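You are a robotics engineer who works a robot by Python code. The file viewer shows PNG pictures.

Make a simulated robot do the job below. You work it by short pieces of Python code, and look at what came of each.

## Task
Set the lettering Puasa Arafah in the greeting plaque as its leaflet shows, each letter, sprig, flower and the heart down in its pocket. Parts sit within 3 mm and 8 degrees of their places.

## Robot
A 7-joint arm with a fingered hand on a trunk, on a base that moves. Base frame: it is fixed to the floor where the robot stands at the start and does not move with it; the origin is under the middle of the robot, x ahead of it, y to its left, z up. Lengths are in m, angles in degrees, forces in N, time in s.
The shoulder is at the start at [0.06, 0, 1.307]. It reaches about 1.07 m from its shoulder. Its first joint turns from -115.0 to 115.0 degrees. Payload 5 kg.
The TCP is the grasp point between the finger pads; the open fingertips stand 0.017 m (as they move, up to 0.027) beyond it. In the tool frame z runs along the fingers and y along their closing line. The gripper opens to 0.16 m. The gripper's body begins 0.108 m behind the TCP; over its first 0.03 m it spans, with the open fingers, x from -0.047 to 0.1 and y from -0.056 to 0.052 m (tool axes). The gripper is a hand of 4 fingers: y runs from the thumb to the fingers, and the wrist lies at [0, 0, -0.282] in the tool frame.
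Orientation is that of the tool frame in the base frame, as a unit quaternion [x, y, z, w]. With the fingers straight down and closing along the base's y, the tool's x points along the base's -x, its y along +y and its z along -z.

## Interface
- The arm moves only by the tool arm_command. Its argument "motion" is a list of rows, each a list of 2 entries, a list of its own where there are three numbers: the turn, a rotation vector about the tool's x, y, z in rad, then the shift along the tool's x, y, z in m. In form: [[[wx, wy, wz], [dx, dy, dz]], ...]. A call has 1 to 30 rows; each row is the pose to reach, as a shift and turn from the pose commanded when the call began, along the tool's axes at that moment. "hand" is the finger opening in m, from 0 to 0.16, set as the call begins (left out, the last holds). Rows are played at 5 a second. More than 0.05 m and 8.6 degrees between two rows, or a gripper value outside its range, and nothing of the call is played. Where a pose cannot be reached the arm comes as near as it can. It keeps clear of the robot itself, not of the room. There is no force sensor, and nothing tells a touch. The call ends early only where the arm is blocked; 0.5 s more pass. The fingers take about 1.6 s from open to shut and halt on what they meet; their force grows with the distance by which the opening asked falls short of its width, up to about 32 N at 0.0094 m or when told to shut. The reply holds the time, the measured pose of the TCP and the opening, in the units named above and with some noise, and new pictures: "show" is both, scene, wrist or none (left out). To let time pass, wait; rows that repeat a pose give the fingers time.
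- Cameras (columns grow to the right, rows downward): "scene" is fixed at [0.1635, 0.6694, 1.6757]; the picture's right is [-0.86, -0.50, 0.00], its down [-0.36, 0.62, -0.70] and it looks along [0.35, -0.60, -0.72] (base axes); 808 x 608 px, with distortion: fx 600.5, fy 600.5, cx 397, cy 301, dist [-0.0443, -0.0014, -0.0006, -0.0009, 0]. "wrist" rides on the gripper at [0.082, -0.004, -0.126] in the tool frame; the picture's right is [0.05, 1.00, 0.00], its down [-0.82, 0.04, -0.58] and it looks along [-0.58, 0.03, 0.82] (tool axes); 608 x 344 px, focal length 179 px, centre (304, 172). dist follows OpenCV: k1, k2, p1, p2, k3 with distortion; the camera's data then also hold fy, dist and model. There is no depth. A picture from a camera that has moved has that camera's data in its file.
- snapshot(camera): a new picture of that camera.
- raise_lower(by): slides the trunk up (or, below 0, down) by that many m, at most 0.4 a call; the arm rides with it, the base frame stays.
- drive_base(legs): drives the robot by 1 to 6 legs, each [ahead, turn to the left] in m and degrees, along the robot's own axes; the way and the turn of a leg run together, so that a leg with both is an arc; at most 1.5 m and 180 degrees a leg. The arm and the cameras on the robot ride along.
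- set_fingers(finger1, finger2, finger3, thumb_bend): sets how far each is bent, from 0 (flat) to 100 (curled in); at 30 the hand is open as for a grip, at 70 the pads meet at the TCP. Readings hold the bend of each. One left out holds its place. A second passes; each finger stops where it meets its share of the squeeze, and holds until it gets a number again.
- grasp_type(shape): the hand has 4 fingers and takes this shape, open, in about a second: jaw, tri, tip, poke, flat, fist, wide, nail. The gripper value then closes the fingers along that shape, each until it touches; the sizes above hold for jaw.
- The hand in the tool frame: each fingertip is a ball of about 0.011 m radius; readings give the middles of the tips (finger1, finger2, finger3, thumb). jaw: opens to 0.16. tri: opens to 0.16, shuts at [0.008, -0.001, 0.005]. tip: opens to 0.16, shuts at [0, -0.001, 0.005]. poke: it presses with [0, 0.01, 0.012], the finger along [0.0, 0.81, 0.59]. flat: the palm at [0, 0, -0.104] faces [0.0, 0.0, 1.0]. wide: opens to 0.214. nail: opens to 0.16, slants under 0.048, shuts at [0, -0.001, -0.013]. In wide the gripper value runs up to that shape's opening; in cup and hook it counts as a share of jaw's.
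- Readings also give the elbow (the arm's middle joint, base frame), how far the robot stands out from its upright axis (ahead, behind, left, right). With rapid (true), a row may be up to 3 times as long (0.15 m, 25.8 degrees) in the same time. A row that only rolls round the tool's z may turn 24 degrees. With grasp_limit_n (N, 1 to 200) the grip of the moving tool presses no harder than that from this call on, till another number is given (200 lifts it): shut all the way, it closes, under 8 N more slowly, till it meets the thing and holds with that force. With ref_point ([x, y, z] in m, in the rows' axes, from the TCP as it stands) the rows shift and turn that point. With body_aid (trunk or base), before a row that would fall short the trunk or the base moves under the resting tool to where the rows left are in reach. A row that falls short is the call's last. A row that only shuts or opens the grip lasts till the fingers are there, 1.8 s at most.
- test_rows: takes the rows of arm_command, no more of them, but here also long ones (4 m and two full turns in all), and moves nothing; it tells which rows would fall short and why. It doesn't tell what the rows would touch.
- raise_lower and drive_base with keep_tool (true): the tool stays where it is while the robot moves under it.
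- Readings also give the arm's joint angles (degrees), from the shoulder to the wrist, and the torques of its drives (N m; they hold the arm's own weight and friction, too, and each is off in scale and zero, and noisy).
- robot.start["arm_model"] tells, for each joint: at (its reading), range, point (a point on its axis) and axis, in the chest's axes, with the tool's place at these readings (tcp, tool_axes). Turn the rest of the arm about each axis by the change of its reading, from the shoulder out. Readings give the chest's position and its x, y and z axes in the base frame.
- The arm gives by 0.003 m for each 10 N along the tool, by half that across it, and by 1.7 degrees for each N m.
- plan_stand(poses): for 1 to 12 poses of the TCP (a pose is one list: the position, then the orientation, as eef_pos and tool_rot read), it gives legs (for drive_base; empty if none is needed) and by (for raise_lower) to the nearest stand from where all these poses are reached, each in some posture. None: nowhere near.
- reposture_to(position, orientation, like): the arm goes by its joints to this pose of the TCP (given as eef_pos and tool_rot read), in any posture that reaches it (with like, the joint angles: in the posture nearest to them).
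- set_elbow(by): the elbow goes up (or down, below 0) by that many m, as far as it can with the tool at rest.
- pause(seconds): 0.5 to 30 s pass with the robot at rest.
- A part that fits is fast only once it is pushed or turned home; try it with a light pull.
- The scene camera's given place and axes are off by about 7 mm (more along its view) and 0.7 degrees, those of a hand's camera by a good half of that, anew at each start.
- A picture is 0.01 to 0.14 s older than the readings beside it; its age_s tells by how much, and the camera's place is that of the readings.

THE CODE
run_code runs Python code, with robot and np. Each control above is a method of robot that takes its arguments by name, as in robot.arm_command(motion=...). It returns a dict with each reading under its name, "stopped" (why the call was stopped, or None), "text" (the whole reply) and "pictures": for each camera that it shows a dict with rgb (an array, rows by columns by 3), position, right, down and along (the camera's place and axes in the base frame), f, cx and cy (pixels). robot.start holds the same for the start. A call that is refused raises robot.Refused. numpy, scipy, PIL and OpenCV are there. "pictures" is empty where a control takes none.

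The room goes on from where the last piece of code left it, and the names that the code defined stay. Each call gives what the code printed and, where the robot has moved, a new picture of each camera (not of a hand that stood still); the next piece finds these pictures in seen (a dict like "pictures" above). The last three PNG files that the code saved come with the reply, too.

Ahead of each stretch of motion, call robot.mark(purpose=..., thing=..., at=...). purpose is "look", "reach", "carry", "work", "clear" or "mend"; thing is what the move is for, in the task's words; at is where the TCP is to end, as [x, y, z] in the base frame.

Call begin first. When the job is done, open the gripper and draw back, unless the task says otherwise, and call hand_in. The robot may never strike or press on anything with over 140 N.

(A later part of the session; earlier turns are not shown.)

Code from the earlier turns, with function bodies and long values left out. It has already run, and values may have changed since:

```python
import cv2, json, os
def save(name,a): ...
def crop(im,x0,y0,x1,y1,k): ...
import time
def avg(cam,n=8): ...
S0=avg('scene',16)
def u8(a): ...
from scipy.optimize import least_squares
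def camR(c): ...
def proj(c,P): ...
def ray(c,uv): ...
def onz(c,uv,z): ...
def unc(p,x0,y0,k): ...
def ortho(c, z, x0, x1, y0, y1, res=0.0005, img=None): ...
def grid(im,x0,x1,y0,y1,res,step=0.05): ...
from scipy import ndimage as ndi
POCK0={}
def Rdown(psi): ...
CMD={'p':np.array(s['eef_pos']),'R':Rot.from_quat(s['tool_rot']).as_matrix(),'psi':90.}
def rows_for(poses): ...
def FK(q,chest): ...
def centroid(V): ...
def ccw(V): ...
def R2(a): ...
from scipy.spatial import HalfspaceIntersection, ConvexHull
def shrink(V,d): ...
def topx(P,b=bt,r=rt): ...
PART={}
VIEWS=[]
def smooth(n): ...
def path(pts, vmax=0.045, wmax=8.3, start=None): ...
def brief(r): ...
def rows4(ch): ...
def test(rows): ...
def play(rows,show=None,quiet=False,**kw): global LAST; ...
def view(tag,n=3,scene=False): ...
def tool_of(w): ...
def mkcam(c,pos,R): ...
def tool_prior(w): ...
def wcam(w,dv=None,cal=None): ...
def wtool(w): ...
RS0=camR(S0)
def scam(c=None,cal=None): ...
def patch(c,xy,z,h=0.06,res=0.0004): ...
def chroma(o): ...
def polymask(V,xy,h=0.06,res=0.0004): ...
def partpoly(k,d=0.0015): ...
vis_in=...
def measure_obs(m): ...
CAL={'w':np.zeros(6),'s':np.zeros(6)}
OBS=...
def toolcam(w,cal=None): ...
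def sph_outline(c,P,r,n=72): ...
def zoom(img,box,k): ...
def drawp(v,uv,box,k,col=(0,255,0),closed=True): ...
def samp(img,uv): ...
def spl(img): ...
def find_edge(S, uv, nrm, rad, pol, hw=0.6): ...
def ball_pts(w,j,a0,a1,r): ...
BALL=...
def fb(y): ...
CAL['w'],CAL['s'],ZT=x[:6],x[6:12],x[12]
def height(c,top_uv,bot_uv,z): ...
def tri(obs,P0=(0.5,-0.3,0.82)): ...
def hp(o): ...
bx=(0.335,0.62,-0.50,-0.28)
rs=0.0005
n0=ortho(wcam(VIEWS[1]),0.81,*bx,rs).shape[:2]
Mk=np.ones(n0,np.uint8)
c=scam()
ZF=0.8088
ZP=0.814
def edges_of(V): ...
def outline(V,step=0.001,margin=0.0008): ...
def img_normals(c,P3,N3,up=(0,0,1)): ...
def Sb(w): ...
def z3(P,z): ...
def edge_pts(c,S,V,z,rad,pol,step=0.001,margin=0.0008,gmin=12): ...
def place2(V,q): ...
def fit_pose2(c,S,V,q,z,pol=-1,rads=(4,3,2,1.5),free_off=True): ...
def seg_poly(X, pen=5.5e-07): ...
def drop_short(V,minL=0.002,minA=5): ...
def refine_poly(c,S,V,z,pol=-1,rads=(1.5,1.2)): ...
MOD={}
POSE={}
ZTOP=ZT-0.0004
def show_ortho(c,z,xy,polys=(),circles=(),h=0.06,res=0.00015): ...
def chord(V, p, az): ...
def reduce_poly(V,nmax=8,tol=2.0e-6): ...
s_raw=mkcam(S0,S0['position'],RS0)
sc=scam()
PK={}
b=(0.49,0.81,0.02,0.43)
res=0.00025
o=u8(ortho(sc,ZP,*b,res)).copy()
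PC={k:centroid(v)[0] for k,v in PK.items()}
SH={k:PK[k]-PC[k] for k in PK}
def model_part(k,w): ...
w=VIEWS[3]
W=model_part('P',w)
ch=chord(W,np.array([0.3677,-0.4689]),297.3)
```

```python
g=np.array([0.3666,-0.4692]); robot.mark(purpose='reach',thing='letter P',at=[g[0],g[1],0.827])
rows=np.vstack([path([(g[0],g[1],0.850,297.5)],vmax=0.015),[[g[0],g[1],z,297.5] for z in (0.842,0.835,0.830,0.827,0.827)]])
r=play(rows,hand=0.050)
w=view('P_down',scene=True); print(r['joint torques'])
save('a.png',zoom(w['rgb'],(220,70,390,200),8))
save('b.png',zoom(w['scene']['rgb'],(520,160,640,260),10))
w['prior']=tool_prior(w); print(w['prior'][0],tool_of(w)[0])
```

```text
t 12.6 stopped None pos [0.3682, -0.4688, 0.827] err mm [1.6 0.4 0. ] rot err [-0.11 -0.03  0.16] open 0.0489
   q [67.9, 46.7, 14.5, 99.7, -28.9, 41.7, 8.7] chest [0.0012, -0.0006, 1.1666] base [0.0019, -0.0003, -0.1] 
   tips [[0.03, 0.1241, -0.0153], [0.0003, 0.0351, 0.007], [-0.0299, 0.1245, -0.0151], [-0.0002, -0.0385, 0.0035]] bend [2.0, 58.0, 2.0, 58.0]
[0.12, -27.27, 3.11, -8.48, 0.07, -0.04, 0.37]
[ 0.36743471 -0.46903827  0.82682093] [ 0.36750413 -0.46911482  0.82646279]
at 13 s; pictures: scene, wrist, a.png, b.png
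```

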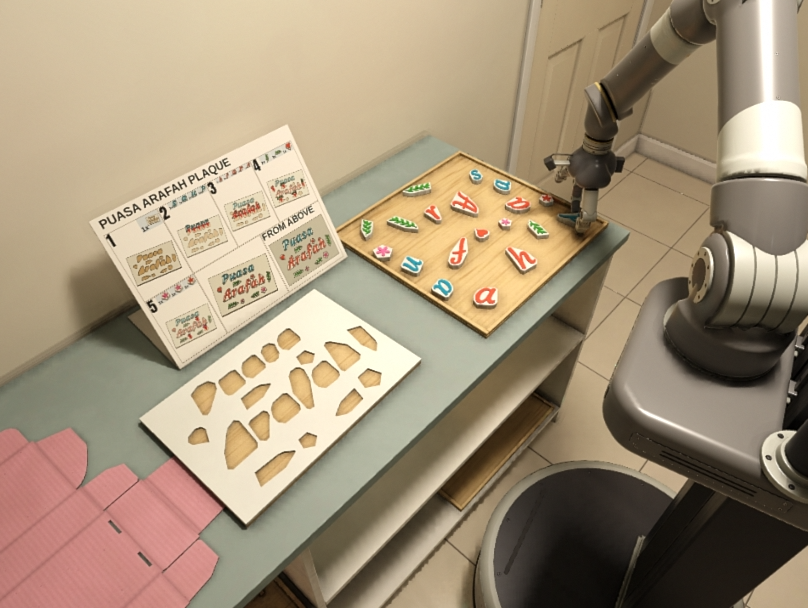

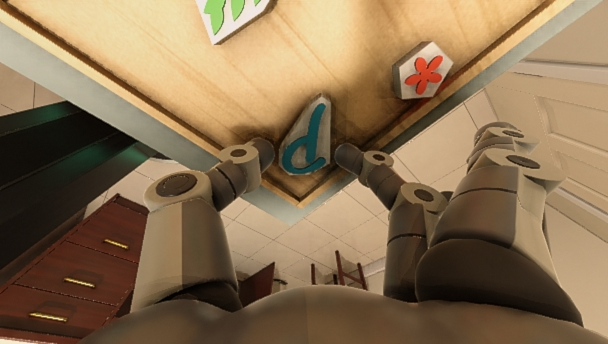

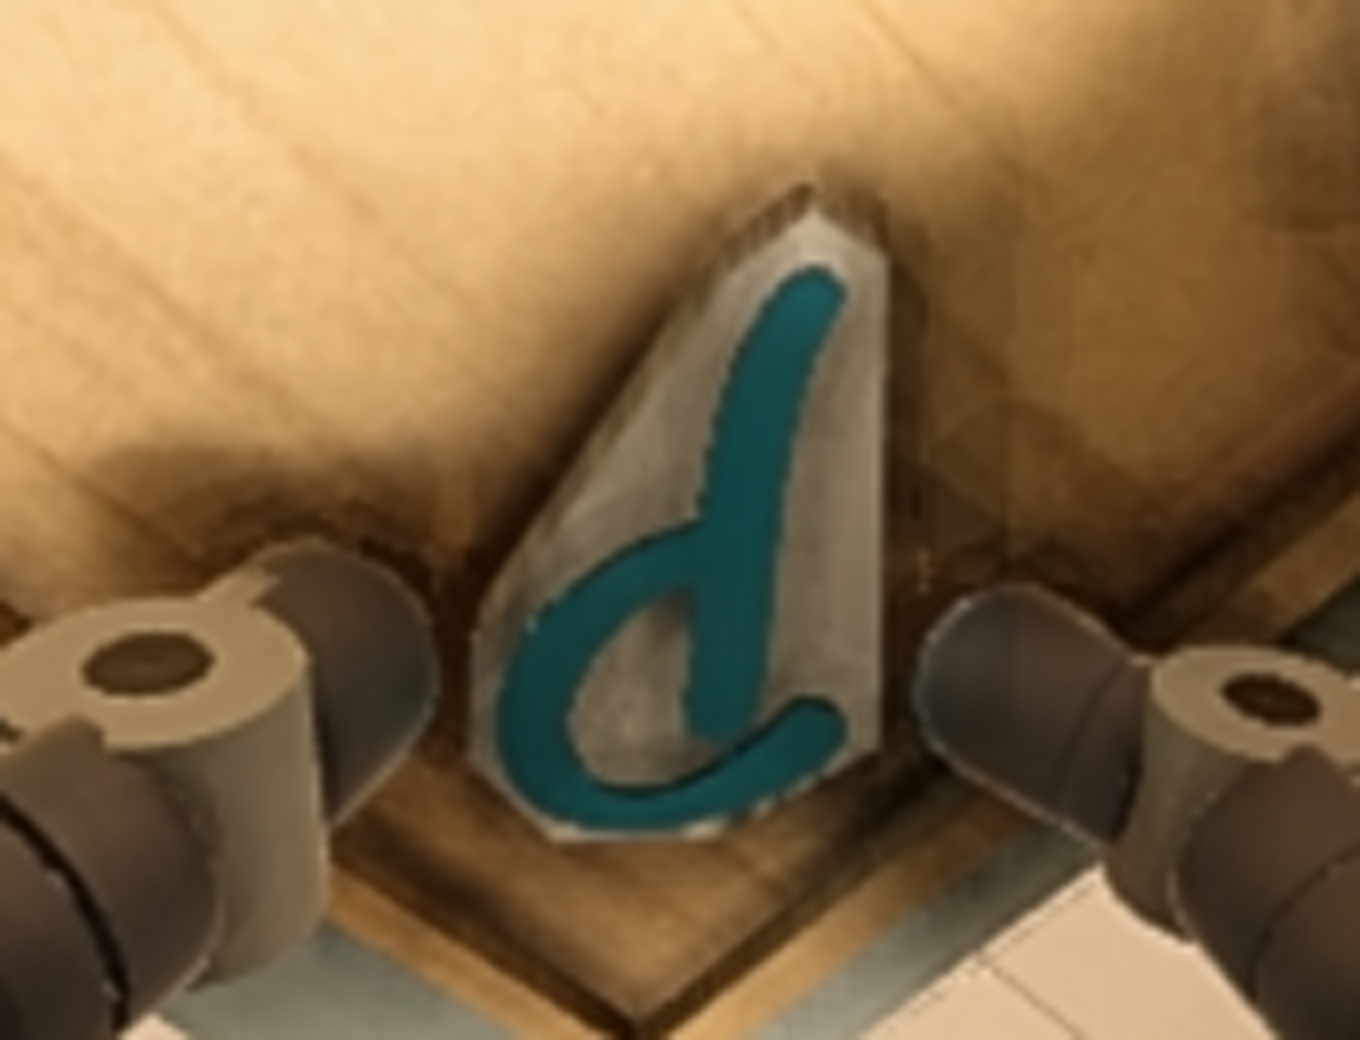

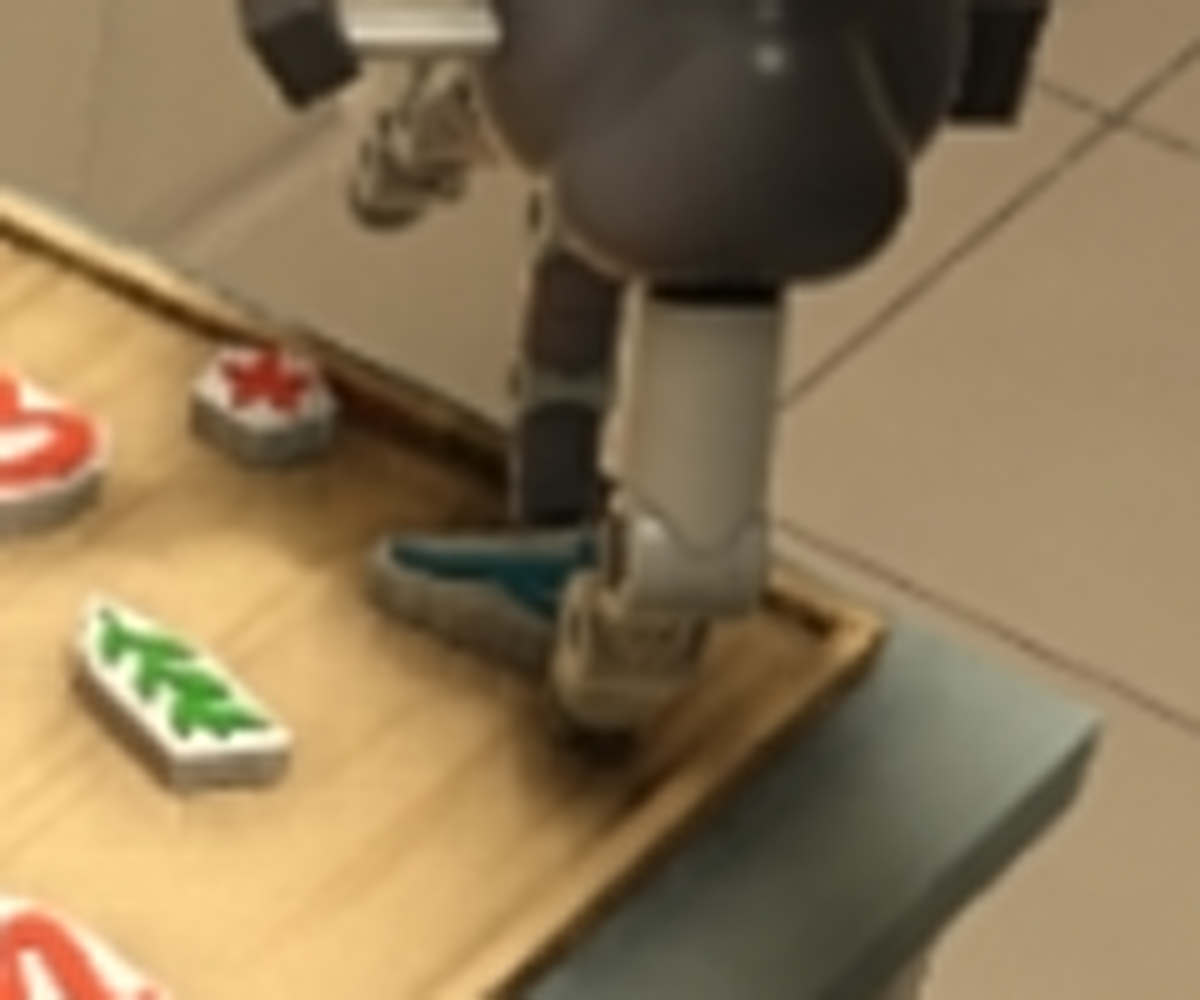

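```python
robot.mark(purpose='reach',thing='letter P',at=CMD['p'].tolist())
here=list(CMD['p'])+[CMD['psi']]
r=play([here],hand=0.0,grasp_limit_n=8)
w1=view('P_shut')
robot.mark(purpose='carry',thing='letter P',at=[here[0],here[1],0.875])
r=play([[here[0],here[1],z,here[3]] for z in (0.831,0.839,0.850,0.863,0.875)])
w2=view('P_lift',scene=True)
save('a.png',np.hstack([zoom(w['rgb'],(240,70,370,200),6) for w in (w1,w2)]))
save('b.png',zoom(w2['scene']['rgb'],(520,140,640,240),10))
```

```text
t 13.3 stopped None pos [0.3678, -0.4688, 0.8274] err mm [1.2 0.4 0.4] rot err [-0.11 -0.03  0.16] open 0.0375
   q [67.9, 46.6, 14.5, 99.7, -28.9, 41.7, 8.6] chest [0.0011, -0.0006, 1.1667] base [0.0019, -0.0003, -0.1] 
   tips [[0.03, 0.1241, -0.0153], [0.0001, 0.0299, 0.0075], [-0.0299, 0.1245, -0.0151], [0.0003, -0.0334, 0.0047]] bend [2.0, 60.0, 2.0, 61.0]
t 14.7 stopped None pos [0.3676, -0.4681, 0.8744] err mm [ 1.   1.1 -0.6] rot err [-0.11 -0.03  0.04] open 0.0375
   q [68.7, 41.5, 15.5, 100.4, -28.1, 46.6, 5.7] chest [0.0011, -0.0006, 1.1666] base [0.0019, -0.0003, -0.1] 
   tips [[0.031, 0.0984, 0.0033], [0.0, 0.0294, 0.0059], [-0.0298, 0.0993, 0.0027], [0.0007, -0.0326, 0.0042]] bend [23.0, 61.0, 23.0, 60.0]
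at 15 s; pictures: scene, wrist, a.png, b.png
```

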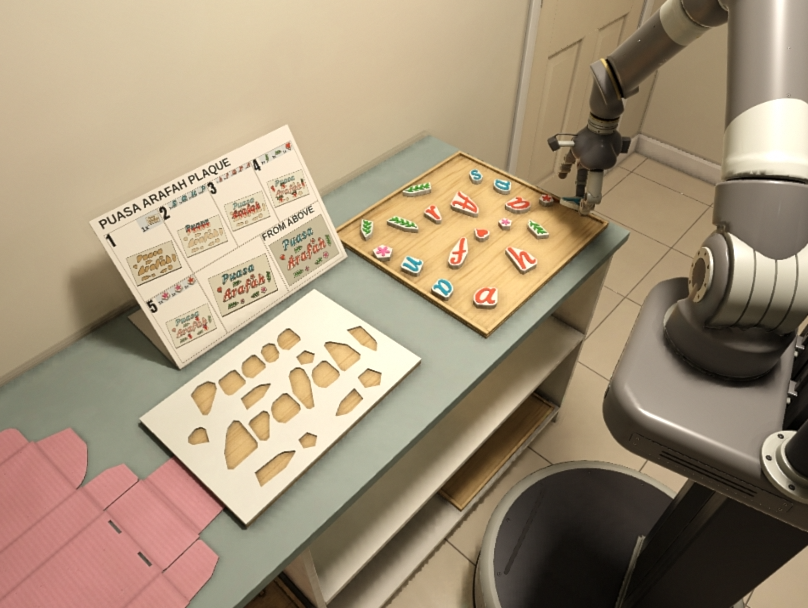

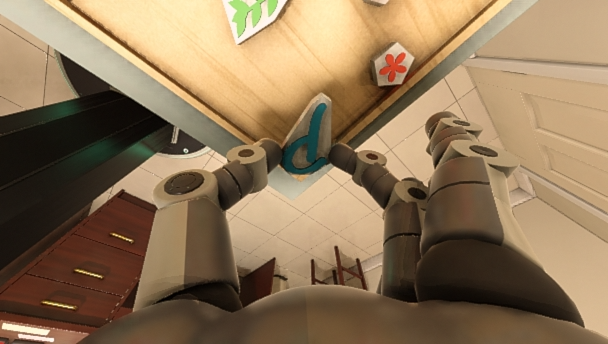

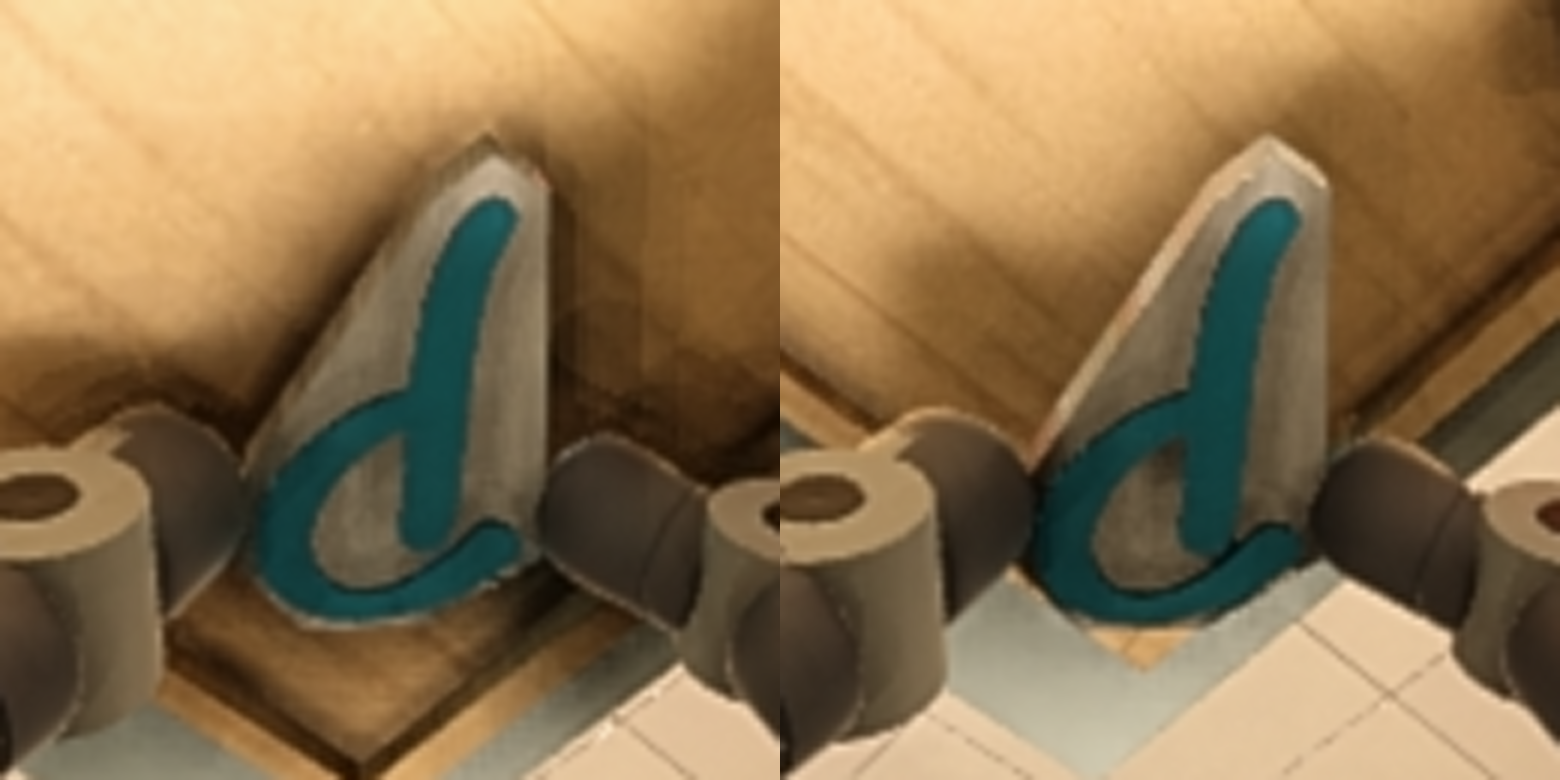

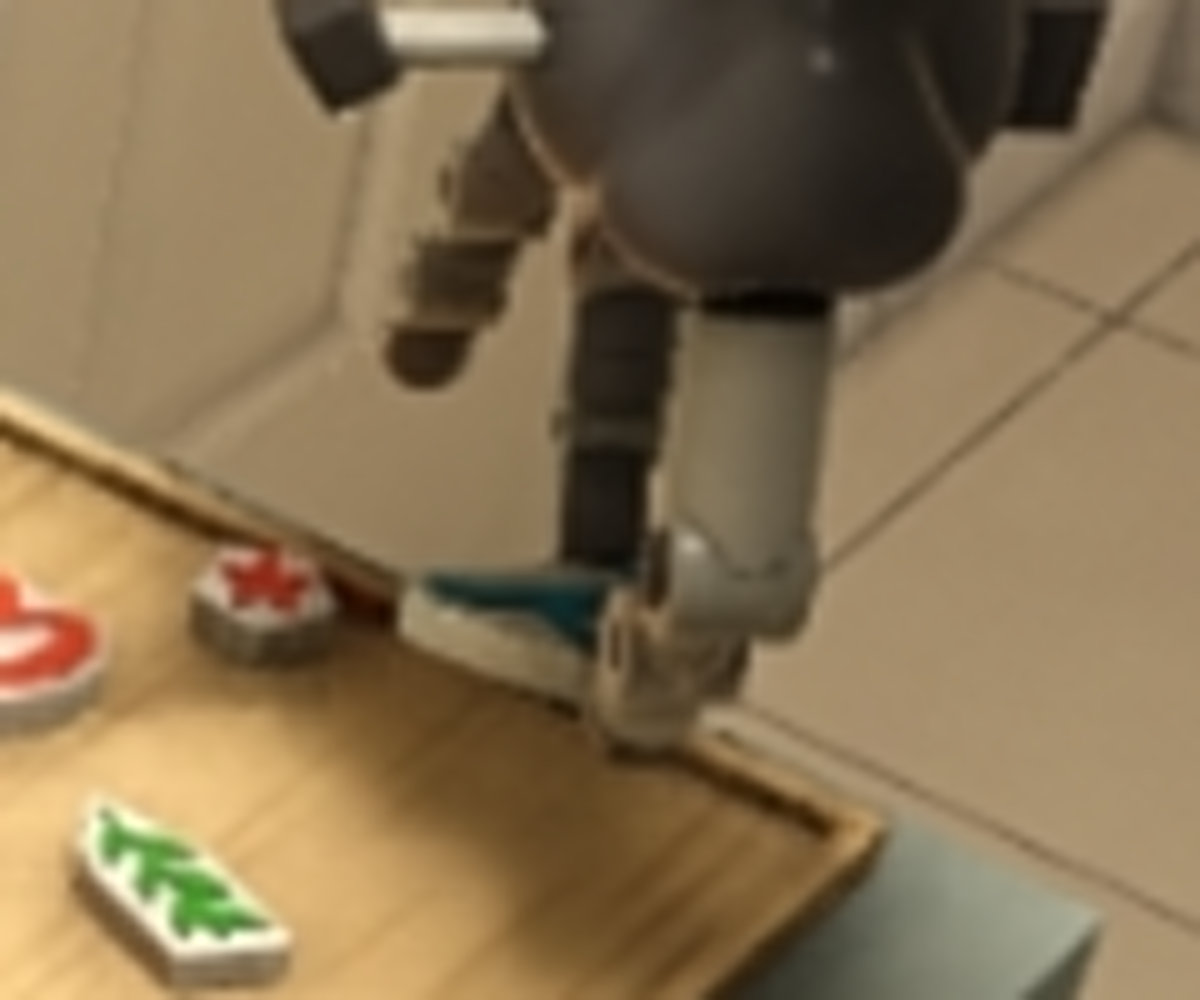

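```python
off=R2(122.95)@(POSE['P'][:2]-[0.3672,-0.469]); T=PC['P']-off; print(PC['P'],T)
rows=path([(0.39,-0.42,0.905,305),(T[0]-0.025,T[1]-0.05,0.905,412),(T[0],T[1],0.870,420.4)])
print(len(rows),test(rows))
robot.mark(purpose='carry',thing='letter P',at=[T[0],T[1],0.831])
t=test(rows)
if t.startswith('every'):
    r=play(rows); w=view('P_over',scene=True)
    save('a.png',zoom(w['rgb'],(120,0,490,240),4))
    save('b.png',zoom(w['scene']['rgb'],(100,220,340,460),5))
```

```text
[0.76330575 0.32200198] [0.7691716  0.31665007]
22 every row is in reach
t 19.7 stopped None pos [0.7699, 0.317, 0.8691] err mm [ 0.7  0.3 -0.9] rot err [-0.09 -0.33  0.05] open 0.0369
   q [-16.8, 79.3, 32.2, 27.6, -60.0, 92.1, -56.5] chest [0.0001, 0.0007, 1.1655] base [0.0019, -0.0003, -0.1] 
   tips [[0.031, 0.0984, 0.0033], [0.0, 0.0294, 0.0059], [-0.0298, 0.0993, 0.0027], [0.0007, -0.0326, 0.0042]] bend [23.0, 61.0, 23.0, 60.0]
at 20 s; pictures: scene, wrist, a.png, b.png
```

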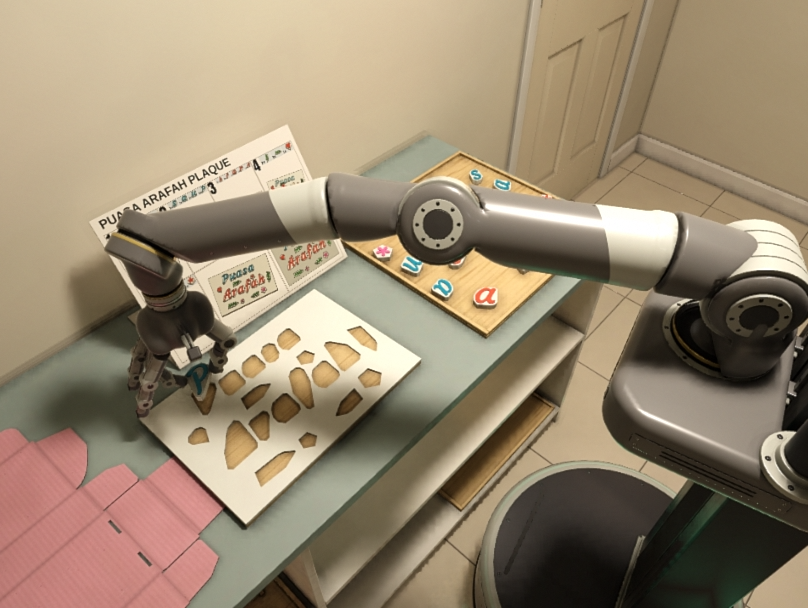

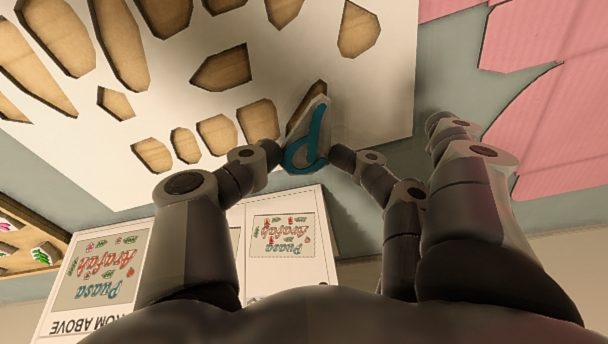

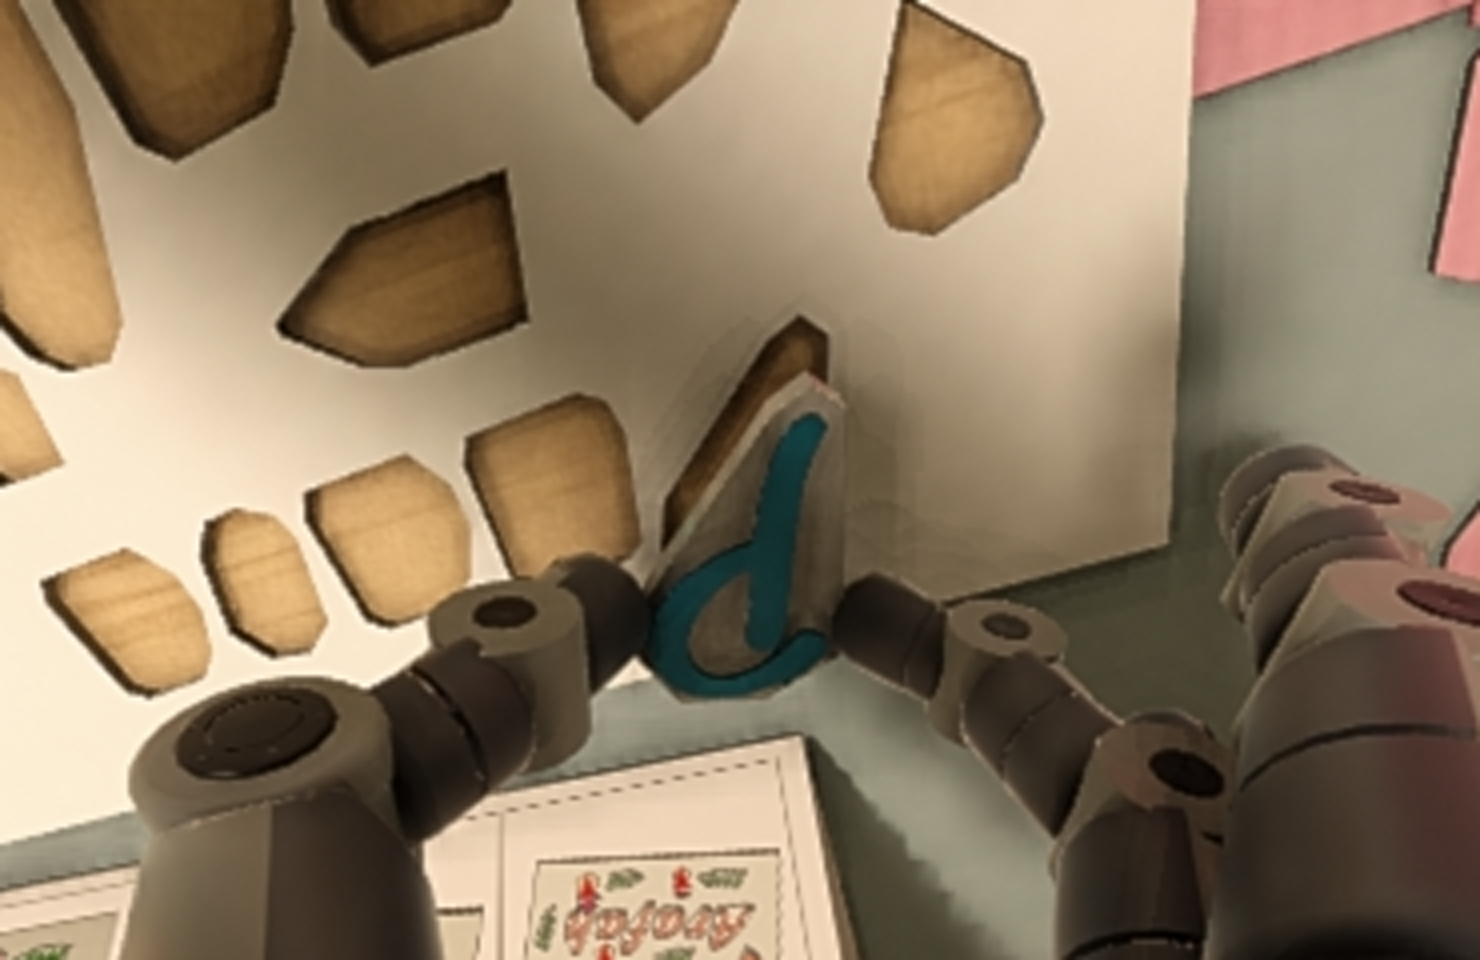

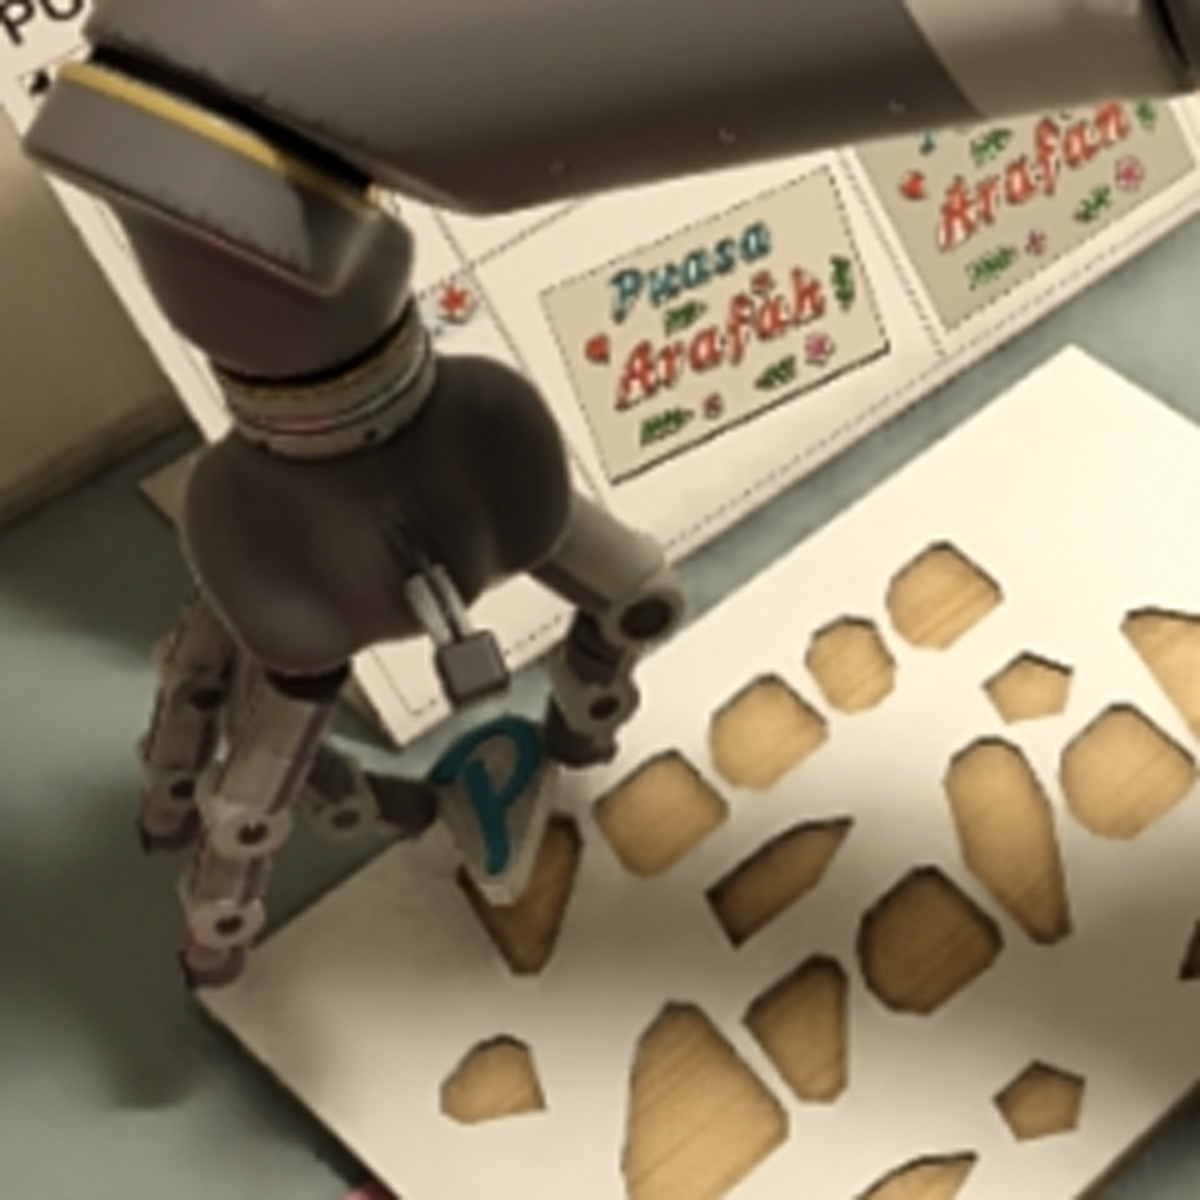

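```python
def hand_mask(w,extra=()):
    # rough mask of hand and held part in a wrist picture
    M=np.zeros((344,608),np.uint8); c=toolcam(w); ft=np.array(w['read']['fingertips'])
    th=proj(c,ft[3]); fi=proj(c,ft[1]); sp=proj(c,ft[0])
    P1=[th+[18,-5],th+[10,-18],th+[-14,-19],th+[-45,-4],(135,168),(120,310),(0,344),(304,344),(245,280),(235,215),th+[16,18]]
    P2=[fi+[-16,-5],fi+[-8,-16],fi+[12,-16],fi+[52,-2],sp+[-26,30],sp+[-22,-20],sp+[20,-24],sp+[75,40],(608,344),(304,344),(380,280),(385,215),fi+[-14,14]]
    for P in (P1,P2,[(0,344),(100,305),(304,278),(520,305),(608,344)])+tuple(extra): cv2.fillPoly(M,[np.round(np.array(P,float)).astype(np.int32)],1)
    return M
def inmask(M,p):
    q=np.round(p).astype(int); return M[np.clip(q[:,1],0,M.shape[0]-1),np.clip(q[:,0],0,M.shape[1]-1)]>0
def pocket_obs(c,S,keys,rad,M=None,step=0.001,gmin=14):
    out=[]
    for k in keys:
        if ((np.r_[PC[k],ZP]-c['position'])@c['along'])<0.03: continue
        p,g,ok,P,N,I,sc=edge_pts(c,S,PK[k],ZP,rad,+1,step,0.0012,gmin)
        if M is not None: ok&=~inmask(M,p)
        if ok.sum()>3: out.append((k,p[ok],I[ok],sc[ok]))
    return out
def pocket_res(c,obs,z=None,PKs=None):
    PKs=PKs or PK; r=[]
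    for k,p,I,sc in obs:
        X=onz(c,p,ZP if z is None else z)[:,:2]; V=PKs[k]; n=edges_of(V)[1]; r.append(((X-V[I])*n[I]).sum(1)*sc)
    return np.concatenate(r)
def rob(r,s): return np.sign(r)*np.sqrt(np.log1p((r/s)**2))*s
w=VIEWS[-1]; M=hand_mask(w,[[(276,140),(312,90),(328,90),(336,100),(336,178),(280,178)]]); w['mask']=M
for gam in (1.0,2.2):
    S=spl(255*(w['rgb'][...,2]/255)**gam); dv=np.zeros(6)
    for rad in (4,2.5,1.5,1.5):
        obs=pocket_obs(wcam(w,dv),S,PK,rad,M,gmin=8)
        so=least_squares(lambda y:np.r_[rob(pocket_res(wcam(w,y[:6]),obs)-y[6],0.25*rad)/0.3,y[:6]/np.r_[[0.003]*3,[0.005]*3]],np.r_[dv,0],x_scale=[1e-3]*6+[1]); dv=so.x[:6]
    r=pocket_res(wcam(w,dv),obs)
    print(gam,(dv[:3]*1000).round(2),np.degrees(dv[3:]).round(2),'off px',so.x[6].round(2),'res',(1.48*np.median(np.abs(r-so.x[6]))).round(2),len(r))
w['dv']=dv
b=(0.60,0.82,0.10,0.44); res=0.0002; o=u8(ortho(wcam(w),ZP,*b,res)).copy()
for k,V in PK.items():
    for p in topx(V,b,res): cv2.circle(o,tuple(int(round(v)) for v in p),2,(0,0,255),-1)
for k,p,I,sc_ in obs:
    for q in topx(onz(wcam(w),p,ZP),b,res): cv2.circle(o,tuple(int(round(v)) for v in q),1,(255,0,0),-1)
save('a.png',o)
```

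```text
1.0 [ 1.29 -3.25 -1.85] [-0.14  0.43 -0.35] off px -0.05 res 0.22 1277
2.2 [ 1.32 -3.26 -1.96] [-0.13  0.46 -0.35] off px 0.12 res 0.21 1284
at 20 s; pictures: a.png
```

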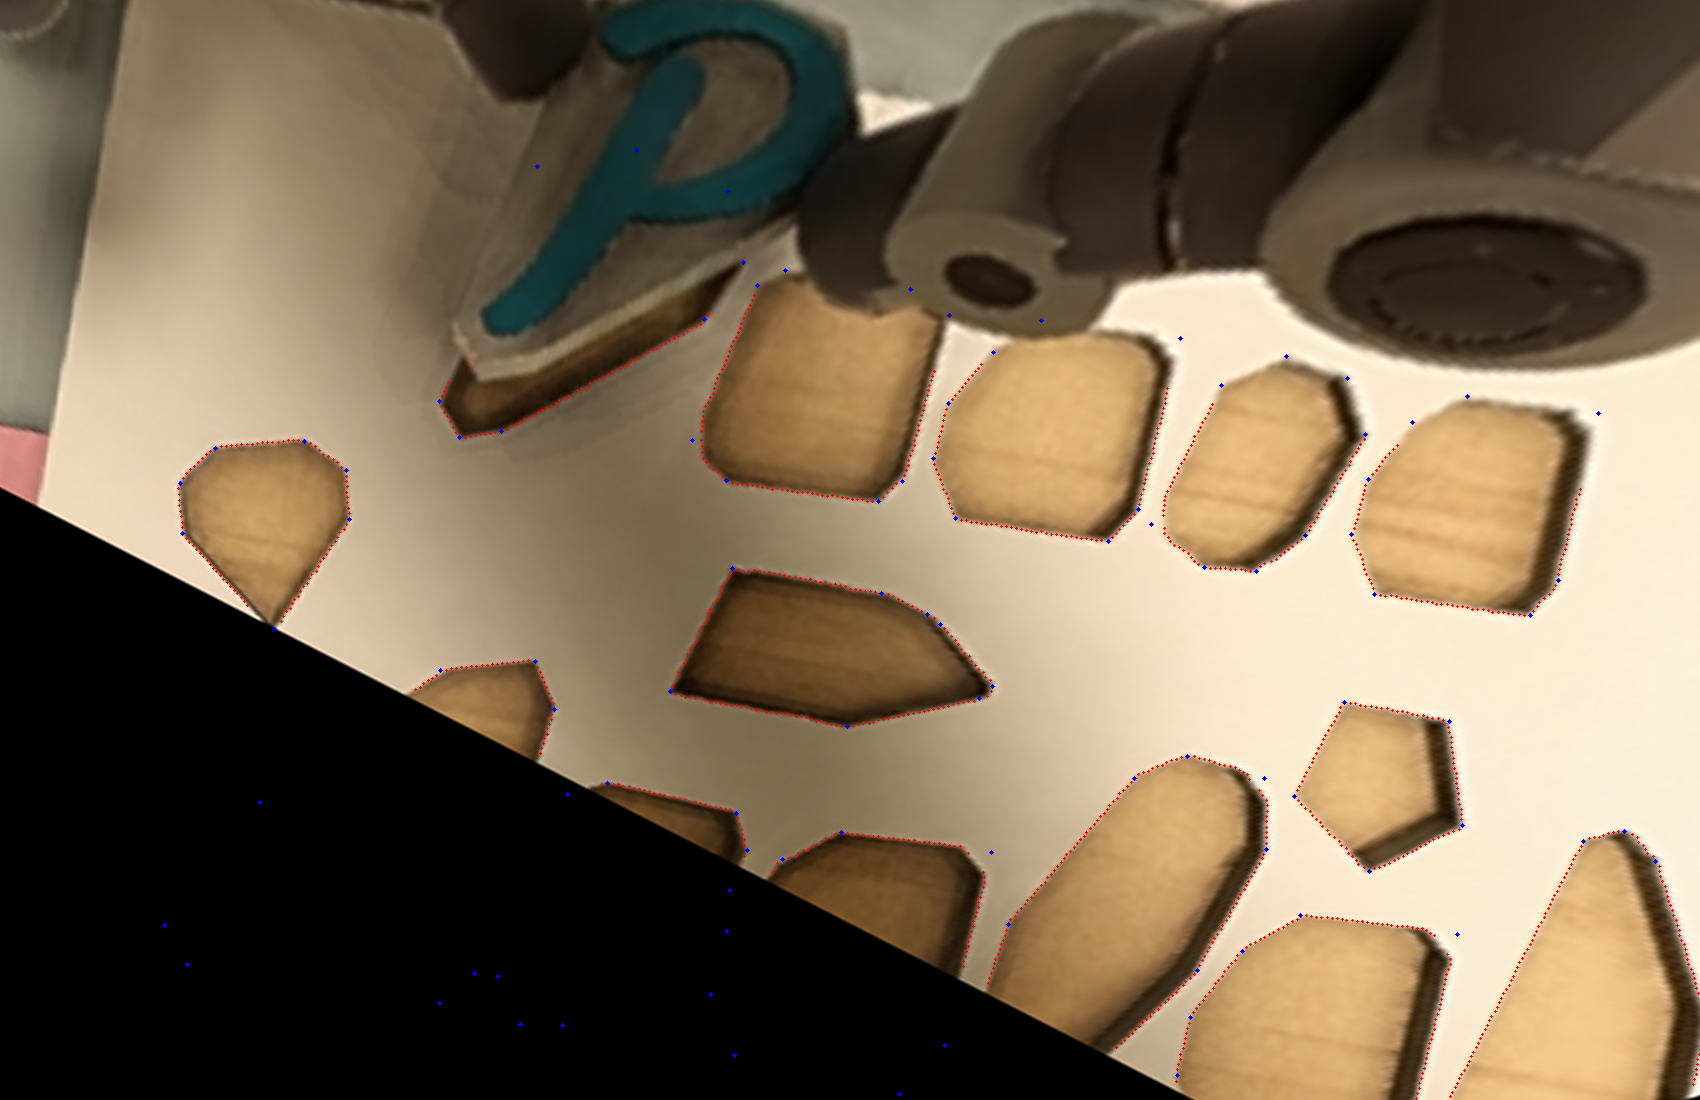

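```python
def cut(V,az,depth):
    n0=np.array([np.cos(np.radians(az)),np.sin(np.radians(az))]); t,n,L=edges_of(V)
    h=HalfspaceIntersection(np.vstack([np.c_[n,-(n*V).sum(1)],np.r_[n0,-(V@n0).max()+depth]]),centroid(V)[0]).intersections
    return h[ConvexHull(h).vertices]
for k,az,d in [('a1',-52,.0033),('a2',-52,.0033),('a3',-52,.0036),('a4',-52,.0036),('u',92,.0017),('s',100,.0022),('f',-50,.002)]: PK[k]=cut(PK[k],az,d)
for k in('sp1','sp2','sp3','sp4'): PK[k]=reduce_poly(PK[k],6)
def refine_pockets(views,keys=None,rad=1.3):
    data=[(c,{o[0]:o for o in pocket_obs(c,S,ks if keys is None else [k for k in ks if k in keys],rad,M,0.0006)},wt) for c,S,M,wt,ks in views]
    for k in (keys or PK):
        X=[];I=[];Wt=[]
        for c,ob,wt in data:
            if k in ob: _,p,i,s_=ob[k]; X.append(onz(c,p,ZP)[:,:2]); I.append(i); Wt.append(np.c_[s_,np.minimum(1,s_*0.0006)**.5*wt])
        if not X: continue
        X=np.vstack(X);I=np.concatenate(I);Wt=np.vstack(Wt);V0=PK[k]
        def rf(y):
            W=y.reshape(-1,2); n=edges_of(W)[1]; return np.r_[rob(((X-W[I])*n[I]).sum(1)*Wt[:,0],0.3)*Wt[:,1],(W-V0).ravel()*100]
        PK[k]=least_squares(rf,V0.ravel(),x_scale=1e-3).x.reshape(-1,2); PC[k]=centroid(PK[k])[0]; SH[k]=PK[k]-PC[k]
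refine_pockets([(scam(),Sb(S0),None,1,list(PK))]); refine_pockets([(scam(),Sb(S0),None,1,list(PK))])
PVIEWS=[w]; w['pkeys']=list(PK)
vis_in['P_down']=['P','flr']
def joint_ba(tv,pv):
    global ZT,ZP,ZTOP,ZF
    sc=scam(); PKpx={k:proj(sc,z3(V,ZP)) for k,V in PK.items()}; ppx={k:proj(sc,np.r_[PART[k][:2],ZT]) for k in PART}
    pobs=[pocket_obs(wcam(v),Sb(v),v['pkeys'],1.5,v['mask'],0.002) for v in pv]
    keys=sorted({o[1] for o in OBS}); vs=[VIEWS[i] for i in tv]+pv; nv=len(vs); nb=len(BALL)
    def ff(x):
        cw,cs,z,zp=x[:6],x[6:12],x[12],x[13]; rr=x[14:16]; dv=x[16:16+6*nv].reshape(-1,6); o=16+6*nv; dn=x[o:o+3*nb].reshape(-1,3); pp=dict(zip(keys,x[o+3*nb:].reshape(-1,2)))
        cams={i:wcam(VIEWS[i],dv[j],cw) for j,i in enumerate(tv)}; cams[-1]=scam(None,cs)
        out=[rob(np.concatenate([(proj(cams[i],np.r_[pp[k],z])-uv) for i,k,uv,sg in OBS]),0.4)/0.15]
        PKs={k:onz(cams[-1],p,zp)[:,:2] for k,p in PKpx.items()}
        for j,v in enumerate(pv): out.append(rob(pocket_res(wcam(v,dv[len(tv)+j],cw),pobs[j],zp,PKs),0.4)/0.7)
        for (i,j,p),d in zip(BALL,dn):
            c=toolcam(VIEWS[i],cw); P=np.array(VIEWS[i]['read']['fingertips'][j])+d-c['position']; ry=ray(c,p); ry/=np.linalg.norm(ry,axis=1)[:,None]
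            out.append((np.linalg.norm(np.cross(ry,P),axis=1)-rr[j//3])/0.0004); out.append(d/0.0005)
        out+=[cw/np.r_[[0.004]*3,[0.006]*3],cs/np.r_[[0.007]*3,[0.012]*3],(dv/np.r_[[0.0005]*3,[0.0015]*3]).ravel()]
        return np.concatenate(out)
    x0=np.r_[CAL['w'],CAL['s'],ZT,ZP,0.0098,0.0123,np.concatenate([v.get('dv',np.zeros(6)) for v in vs]),np.zeros(3*nb),np.concatenate([PART[k][:2] for k in keys])]
    so=least_squares(ff,x0,x_scale=0.001,max_nfev=25); x=so.x; sd=np.sqrt(np.diag(np.linalg.inv(so.jac.T@so.jac)))
    dz=x[12]-ZT; CAL['w'],CAL['s'],ZT,ZP=x[:6],x[6:12],x[12],x[13]; ZTOP+=dz; ZF+=dz
    for j,v in enumerate(vs): v['dv']=x[16+6*j:22+6*j]; print(' ',v['tag'],(v['dv'][:3]*1000).round(1),np.degrees(v['dv'][3:]).round(2))
    sc=scam()
    for k in PART: PART[k][:2]=onz(sc,ppx[k],ZT)[:2]
    for k in PK: PK[k]=onz(sc,PKpx[k],ZP)[:,:2]; PC[k]=centroid(PK[k])[0]; SH[k]=PK[k]-PC[k]
    print('ZT',ZT.round(4),'ZP',ZP.round(4),sd[12:14].round(4),'w',(x[:3]*1000).round(1),np.degrees(x[3:6]).round(2),'s',(x[6:9]*1000).round(1),np.degrees(x[9:12]).round(2),'rms',np.sqrt(np.mean(so.fun[:2*len(OBS)]**2)).round(2))
OBS=measure_obs(15); print(len(OBS),[v['tag'] for v in VIEWS])
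t0=time.time(); joint_ba([0,1,2,3,4],PVIEWS); print(time.time()-t0)
print(1.48*np.median(np.abs(pocket_res(wcam(w),pocket_obs(wcam(w),Sb(w),PK,1.5,w['mask'])))))
```

```text
57 ['start', 'in1', 'in2', 'P_hover', 'P_down', 'P_shut', 'P_lift', 'P_over']
  start [-0.3  0.2  0.2] [ 0.13 -0.06  0.01]
  in1 [-0.3  0.   0.4] [-0.01  0.03  0.1 ]
  in2 [ 0.3  0.3 -0.1] [-0.01 -0.01  0.03]
  P_hover [ 0.1  0.2 -0.2] [ 0.01  0.   -0.  ]
  P_down [ 0.3 -0.5 -0.2] [0.01 0.01 0.02]
  P_over [-0.2 -0.2 -0. ] [-0.1   0.12 -0.17]
ZT 0.8222 ZP 0.8154 [0.0006 0.0009] w [-6.5 -1.   1.9] [-0.25 -0.24  0.35] s [-0.8 -0.5 -5. ] [ 0.14 -0.4   0.64] rms 0.49
8.936568021774292
0.21502128625640177
at 20 s; pictures: none, as the robot has not moved
```

```python
COL={k:('b' if k in('P','u','a1','s','a2') else 'g' if k[:2]=='sp' else 'r') for k in PK}
def Sg(w,k):
    ch={'b':0,'g':0,'r':1}[COL[k]]
    if COL[k]=='g': ch=2
    key='S%d'%ch
    if key not in w: w[key]=spl(w['rgb'][...,ch])
    return w[key]
GL={}; HG=0.001
def glyph_z(c,P,N,ztop,hg):
    d=c['position'][:2]-P; d/=np.linalg.norm(d,axis=1)[:,None]
    return ztop+hg*np.clip(0.5-(d*N).sum(1)*4,0,1)
def glyph_model(k,w,q,V,ztop,hg):
    c=wcam(w); h=0.06; res=0.0002; xy=q[:2]; o=patch(c,xy,ztop+hg/2,h,res); F=chroma(np.maximum(o,0))*(1 if COL[k]=='r' else -1)
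    M=polymask(shrink(place2(V,q),0.0008),xy,h,res)>0
    lo,hi=np.percentile(F[M],[15,92]); 
    m=((F>lo+0.42*(hi-lo))&M).astype(np.uint8); P=[];N=[]
    for ct in cv2.findContours(m,cv2.RETR_LIST,cv2.CHAIN_APPROX_NONE)[0]:
        if len(ct)<50: continue
        ct=ct[:,0,:].astype(float); X=np.c_[xy[0]+h-ct[:,1]*res,xy[1]+h-ct[:,0]*res]
        for it in range(2):
            X=ndi.gaussian_filter1d(X,4,axis=0,mode='wrap'); t=np.roll(X,-3,0)-np.roll(X,3,0); t/=np.linalg.norm(t,axis=1)[:,None]+1e-12; n=np.c_[t[:,1],-t[:,0]]
            Y=X+n*0.0006; val=ndi.map_coordinates(F,[(xy[0]+h-Y[:,0])/res,(xy[1]+h-Y[:,1])/res],order=1); Y=X-n*0.0006
            if val.mean()>ndi.map_coordinates(F,[(xy[0]+h-Y[:,0])/res,(xy[1]+h-Y[:,1])/res],order=1).mean(): n=-n
            z=glyph_z(c,X,n,ztop,hg); uv,nn,sc_=img_normals(c,np.c_[X,z],z3(n,0)); p,g,ok=find_edge(Sg(w,k),uv,nn,1.2,+1)
            d=np.where(ok,((onz(c,p,z)[:,:2]-X)*n).sum(1),0); X=X+n*ndi.gaussian_filter1d(d,2,mode='wrap')[:,None]
        good=ndi.binary_erosion(ok&(g>6),iterations=2,border_value=1); i=np.arange(0,len(X),3); i=i[good[i]]
        P.append(X[i]); N.append(n[i])
    return (np.vstack(P)-xy)@R2(q[2]),np.vstack(N)@R2(q[2])
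def fit_glyph2(c,S,G,q,ztop,hg,rads=(2.5,1.5,1.2),M=None):
    q=np.array(q,float); off=0
    for rad in rads:
        P=place2(G[0],q); N=G[1]@R2(q[2]).T; z=glyph_z(c,P,N,ztop,hg); uv,nn,sc_=img_normals(c,np.c_[P,z],z3(N,0)); p,g,ok=find_edge(S,uv,nn,rad,+1); ok&=g>5
        if M is not None: ok&=~inmask(M,p)
        X=onz(c,p[ok],z[ok])[:,:2]
        r=least_squares(lambda y:rob(((X-place2(G[0][ok],y))*N[ok]).sum(1)*1000-y[3],0.25*rad),np.r_[q,off],x_scale=[1e-3,1e-3,1,1]); q=r.x[:3]; off=r.x[3]
    return q,off,1.48*np.median(np.abs(r.fun))
sets={'P':[3,1,2,4],'a4':[2,1],'sp1':[2,1],'flr':[3,1,4],'fls':[2,1],'heart':[2,1]}
for hg in (0,0.001,0.002):
    tot=[]
    for k,vs in sets.items():
        v0=VIEWS[vs[0]]; zt=ZT-hg/2; V=shrink(SH[k],0.0004)
        q,off,e,fr=fit_pose2(wcam(v0),Sb(v0),V,PART[k],zt,rads=(3,2,1.5,1.5)); G=glyph_model(k,v0,q,V,zt,hg)
        s0=(q[:2]-wcam(v0)['position'][:2])/(wcam(v0)['position'][2]-zt)
        for i in vs[1:]+[-1]:
            v=S0 if i<0 else VIEWS[i]; c=scam() if i<0 else wcam(v)
            qg,og,eg=fit_glyph2(c,Sg(v,k),G,q,zt,hg,(1.2,1.0,1.0)); qp,op,ep,_=fit_pose2(c,Sb(v),V,qg,zt,rads=(1.2,1.0,1.0))
            ds=(q[:2]-c['position'][:2])/(c['position'][2]-zt)-s0
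            if hg==0.001: print(k,i,'glyph-poly',((qg-qp)[:2]*1000).round(2),'dslope',ds.round(2),'glyph vs ref',((qg-q)[:2]*1000).round(2),'off',round(op*1000,2),round(eg,2),round(ep,2))
            tot.append((i,(qg-qp)[:2]@ds*1000,ds@ds))
    tot=np.array(tot); a=tot[:,0]>=0
    print('hg',hg,'left wrist',(tot[a,1].sum()/tot[a,2].sum()).round(2),'scene',(tot[~a,1].sum()/tot[~a,2].sum()).round(2))
```

```text
hg 0 left wrist 1.3 scene 1.05
P 1 glyph-poly [0.15 0.3 ] dslope [0.22 0.34] glyph vs ref [-0.14 -0.21] off 0.08 0.26 0.2
P 2 glyph-poly [-0.07  0.56] dslope [0.23 0.41] glyph vs ref [-0.25 -0.15] off 0.14 0.2 0.25
P 4 glyph-poly [-0.04  0.11] dslope [-0.24 -0.08] glyph vs ref [ 0.12 -0.07] off -0.11 0.18 0.12
P -1 glyph-poly [ 1.43 -0.97] dslope [ 0.45 -1.13] glyph vs ref [ 0.43 -0.3 ] off 0.73 0.46 0.49
a4 1 glyph-poly [-0.06 -0.12] dslope [-0.21 -0.09] glyph vs ref [-0.02 -0.07] off 0.22 0.2 0.17
a4 -1 glyph-poly [ 0.25 -1.49] dslope [-0.16 -1.58] glyph vs ref [ 0.35 -0.26] off 0.88 0.35 0.47
sp1 1 glyph-poly [-0.28 -0.05] dslope [-0.1  -0.19] glyph vs ref [-0.06 -0.02] off 0.36 0.28 0.16
sp1 -1 glyph-poly [ 0.47 -0.27] dslope [ 0.04 -1.76] glyph vs ref [-0.06  0.61] off 1.02 0.34 0.26
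flr 1 glyph-poly [0.14 0.17] dslope [-0.    0.45] glyph vs ref [-0.31 -0.23] off 0.11 0.28 0.18
flr 4 glyph-poly [-0.01 -0.07] dslope [-0.04 -0.17] glyph vs ref [-0.22  0.23] off -0.0 0.1 0.12
flr -1 glyph-poly [-0.04 -0.53] dslope [ 0.11 -0.97] glyph vs ref [-0.18  0.3 ] off 0.57 0.36 0.45
fls 1 glyph-poly [-0.27 -0.21] dslope [-0.2  -0.21] glyph vs ref [-0.21 -0.24] off 0.42 0.26 0.24
fls -1 glyph-poly [-0.21 -0.67] dslope [-0.16 -1.81] glyph vs ref [0.05 0.24] off 0.44 0.43 0.35
heart 1 glyph-poly [-0.64  0.04] dslope [-0.25 -0.3 ] glyph vs ref [-0.56  0.17] off 0.57 0.29 0.29
heart -1 glyph-poly [ 0.17 -0.77] dslope [-0.25 -1.99] glyph vs ref [-0.25  0.38] off 0.35 0.28 0.17
hg 0.001 left wrist 0.73 scene 0.51
hg 0.002 left wrist 0.15 scene -0.07
at 20 s; pictures: none, as the robot has not moved
```

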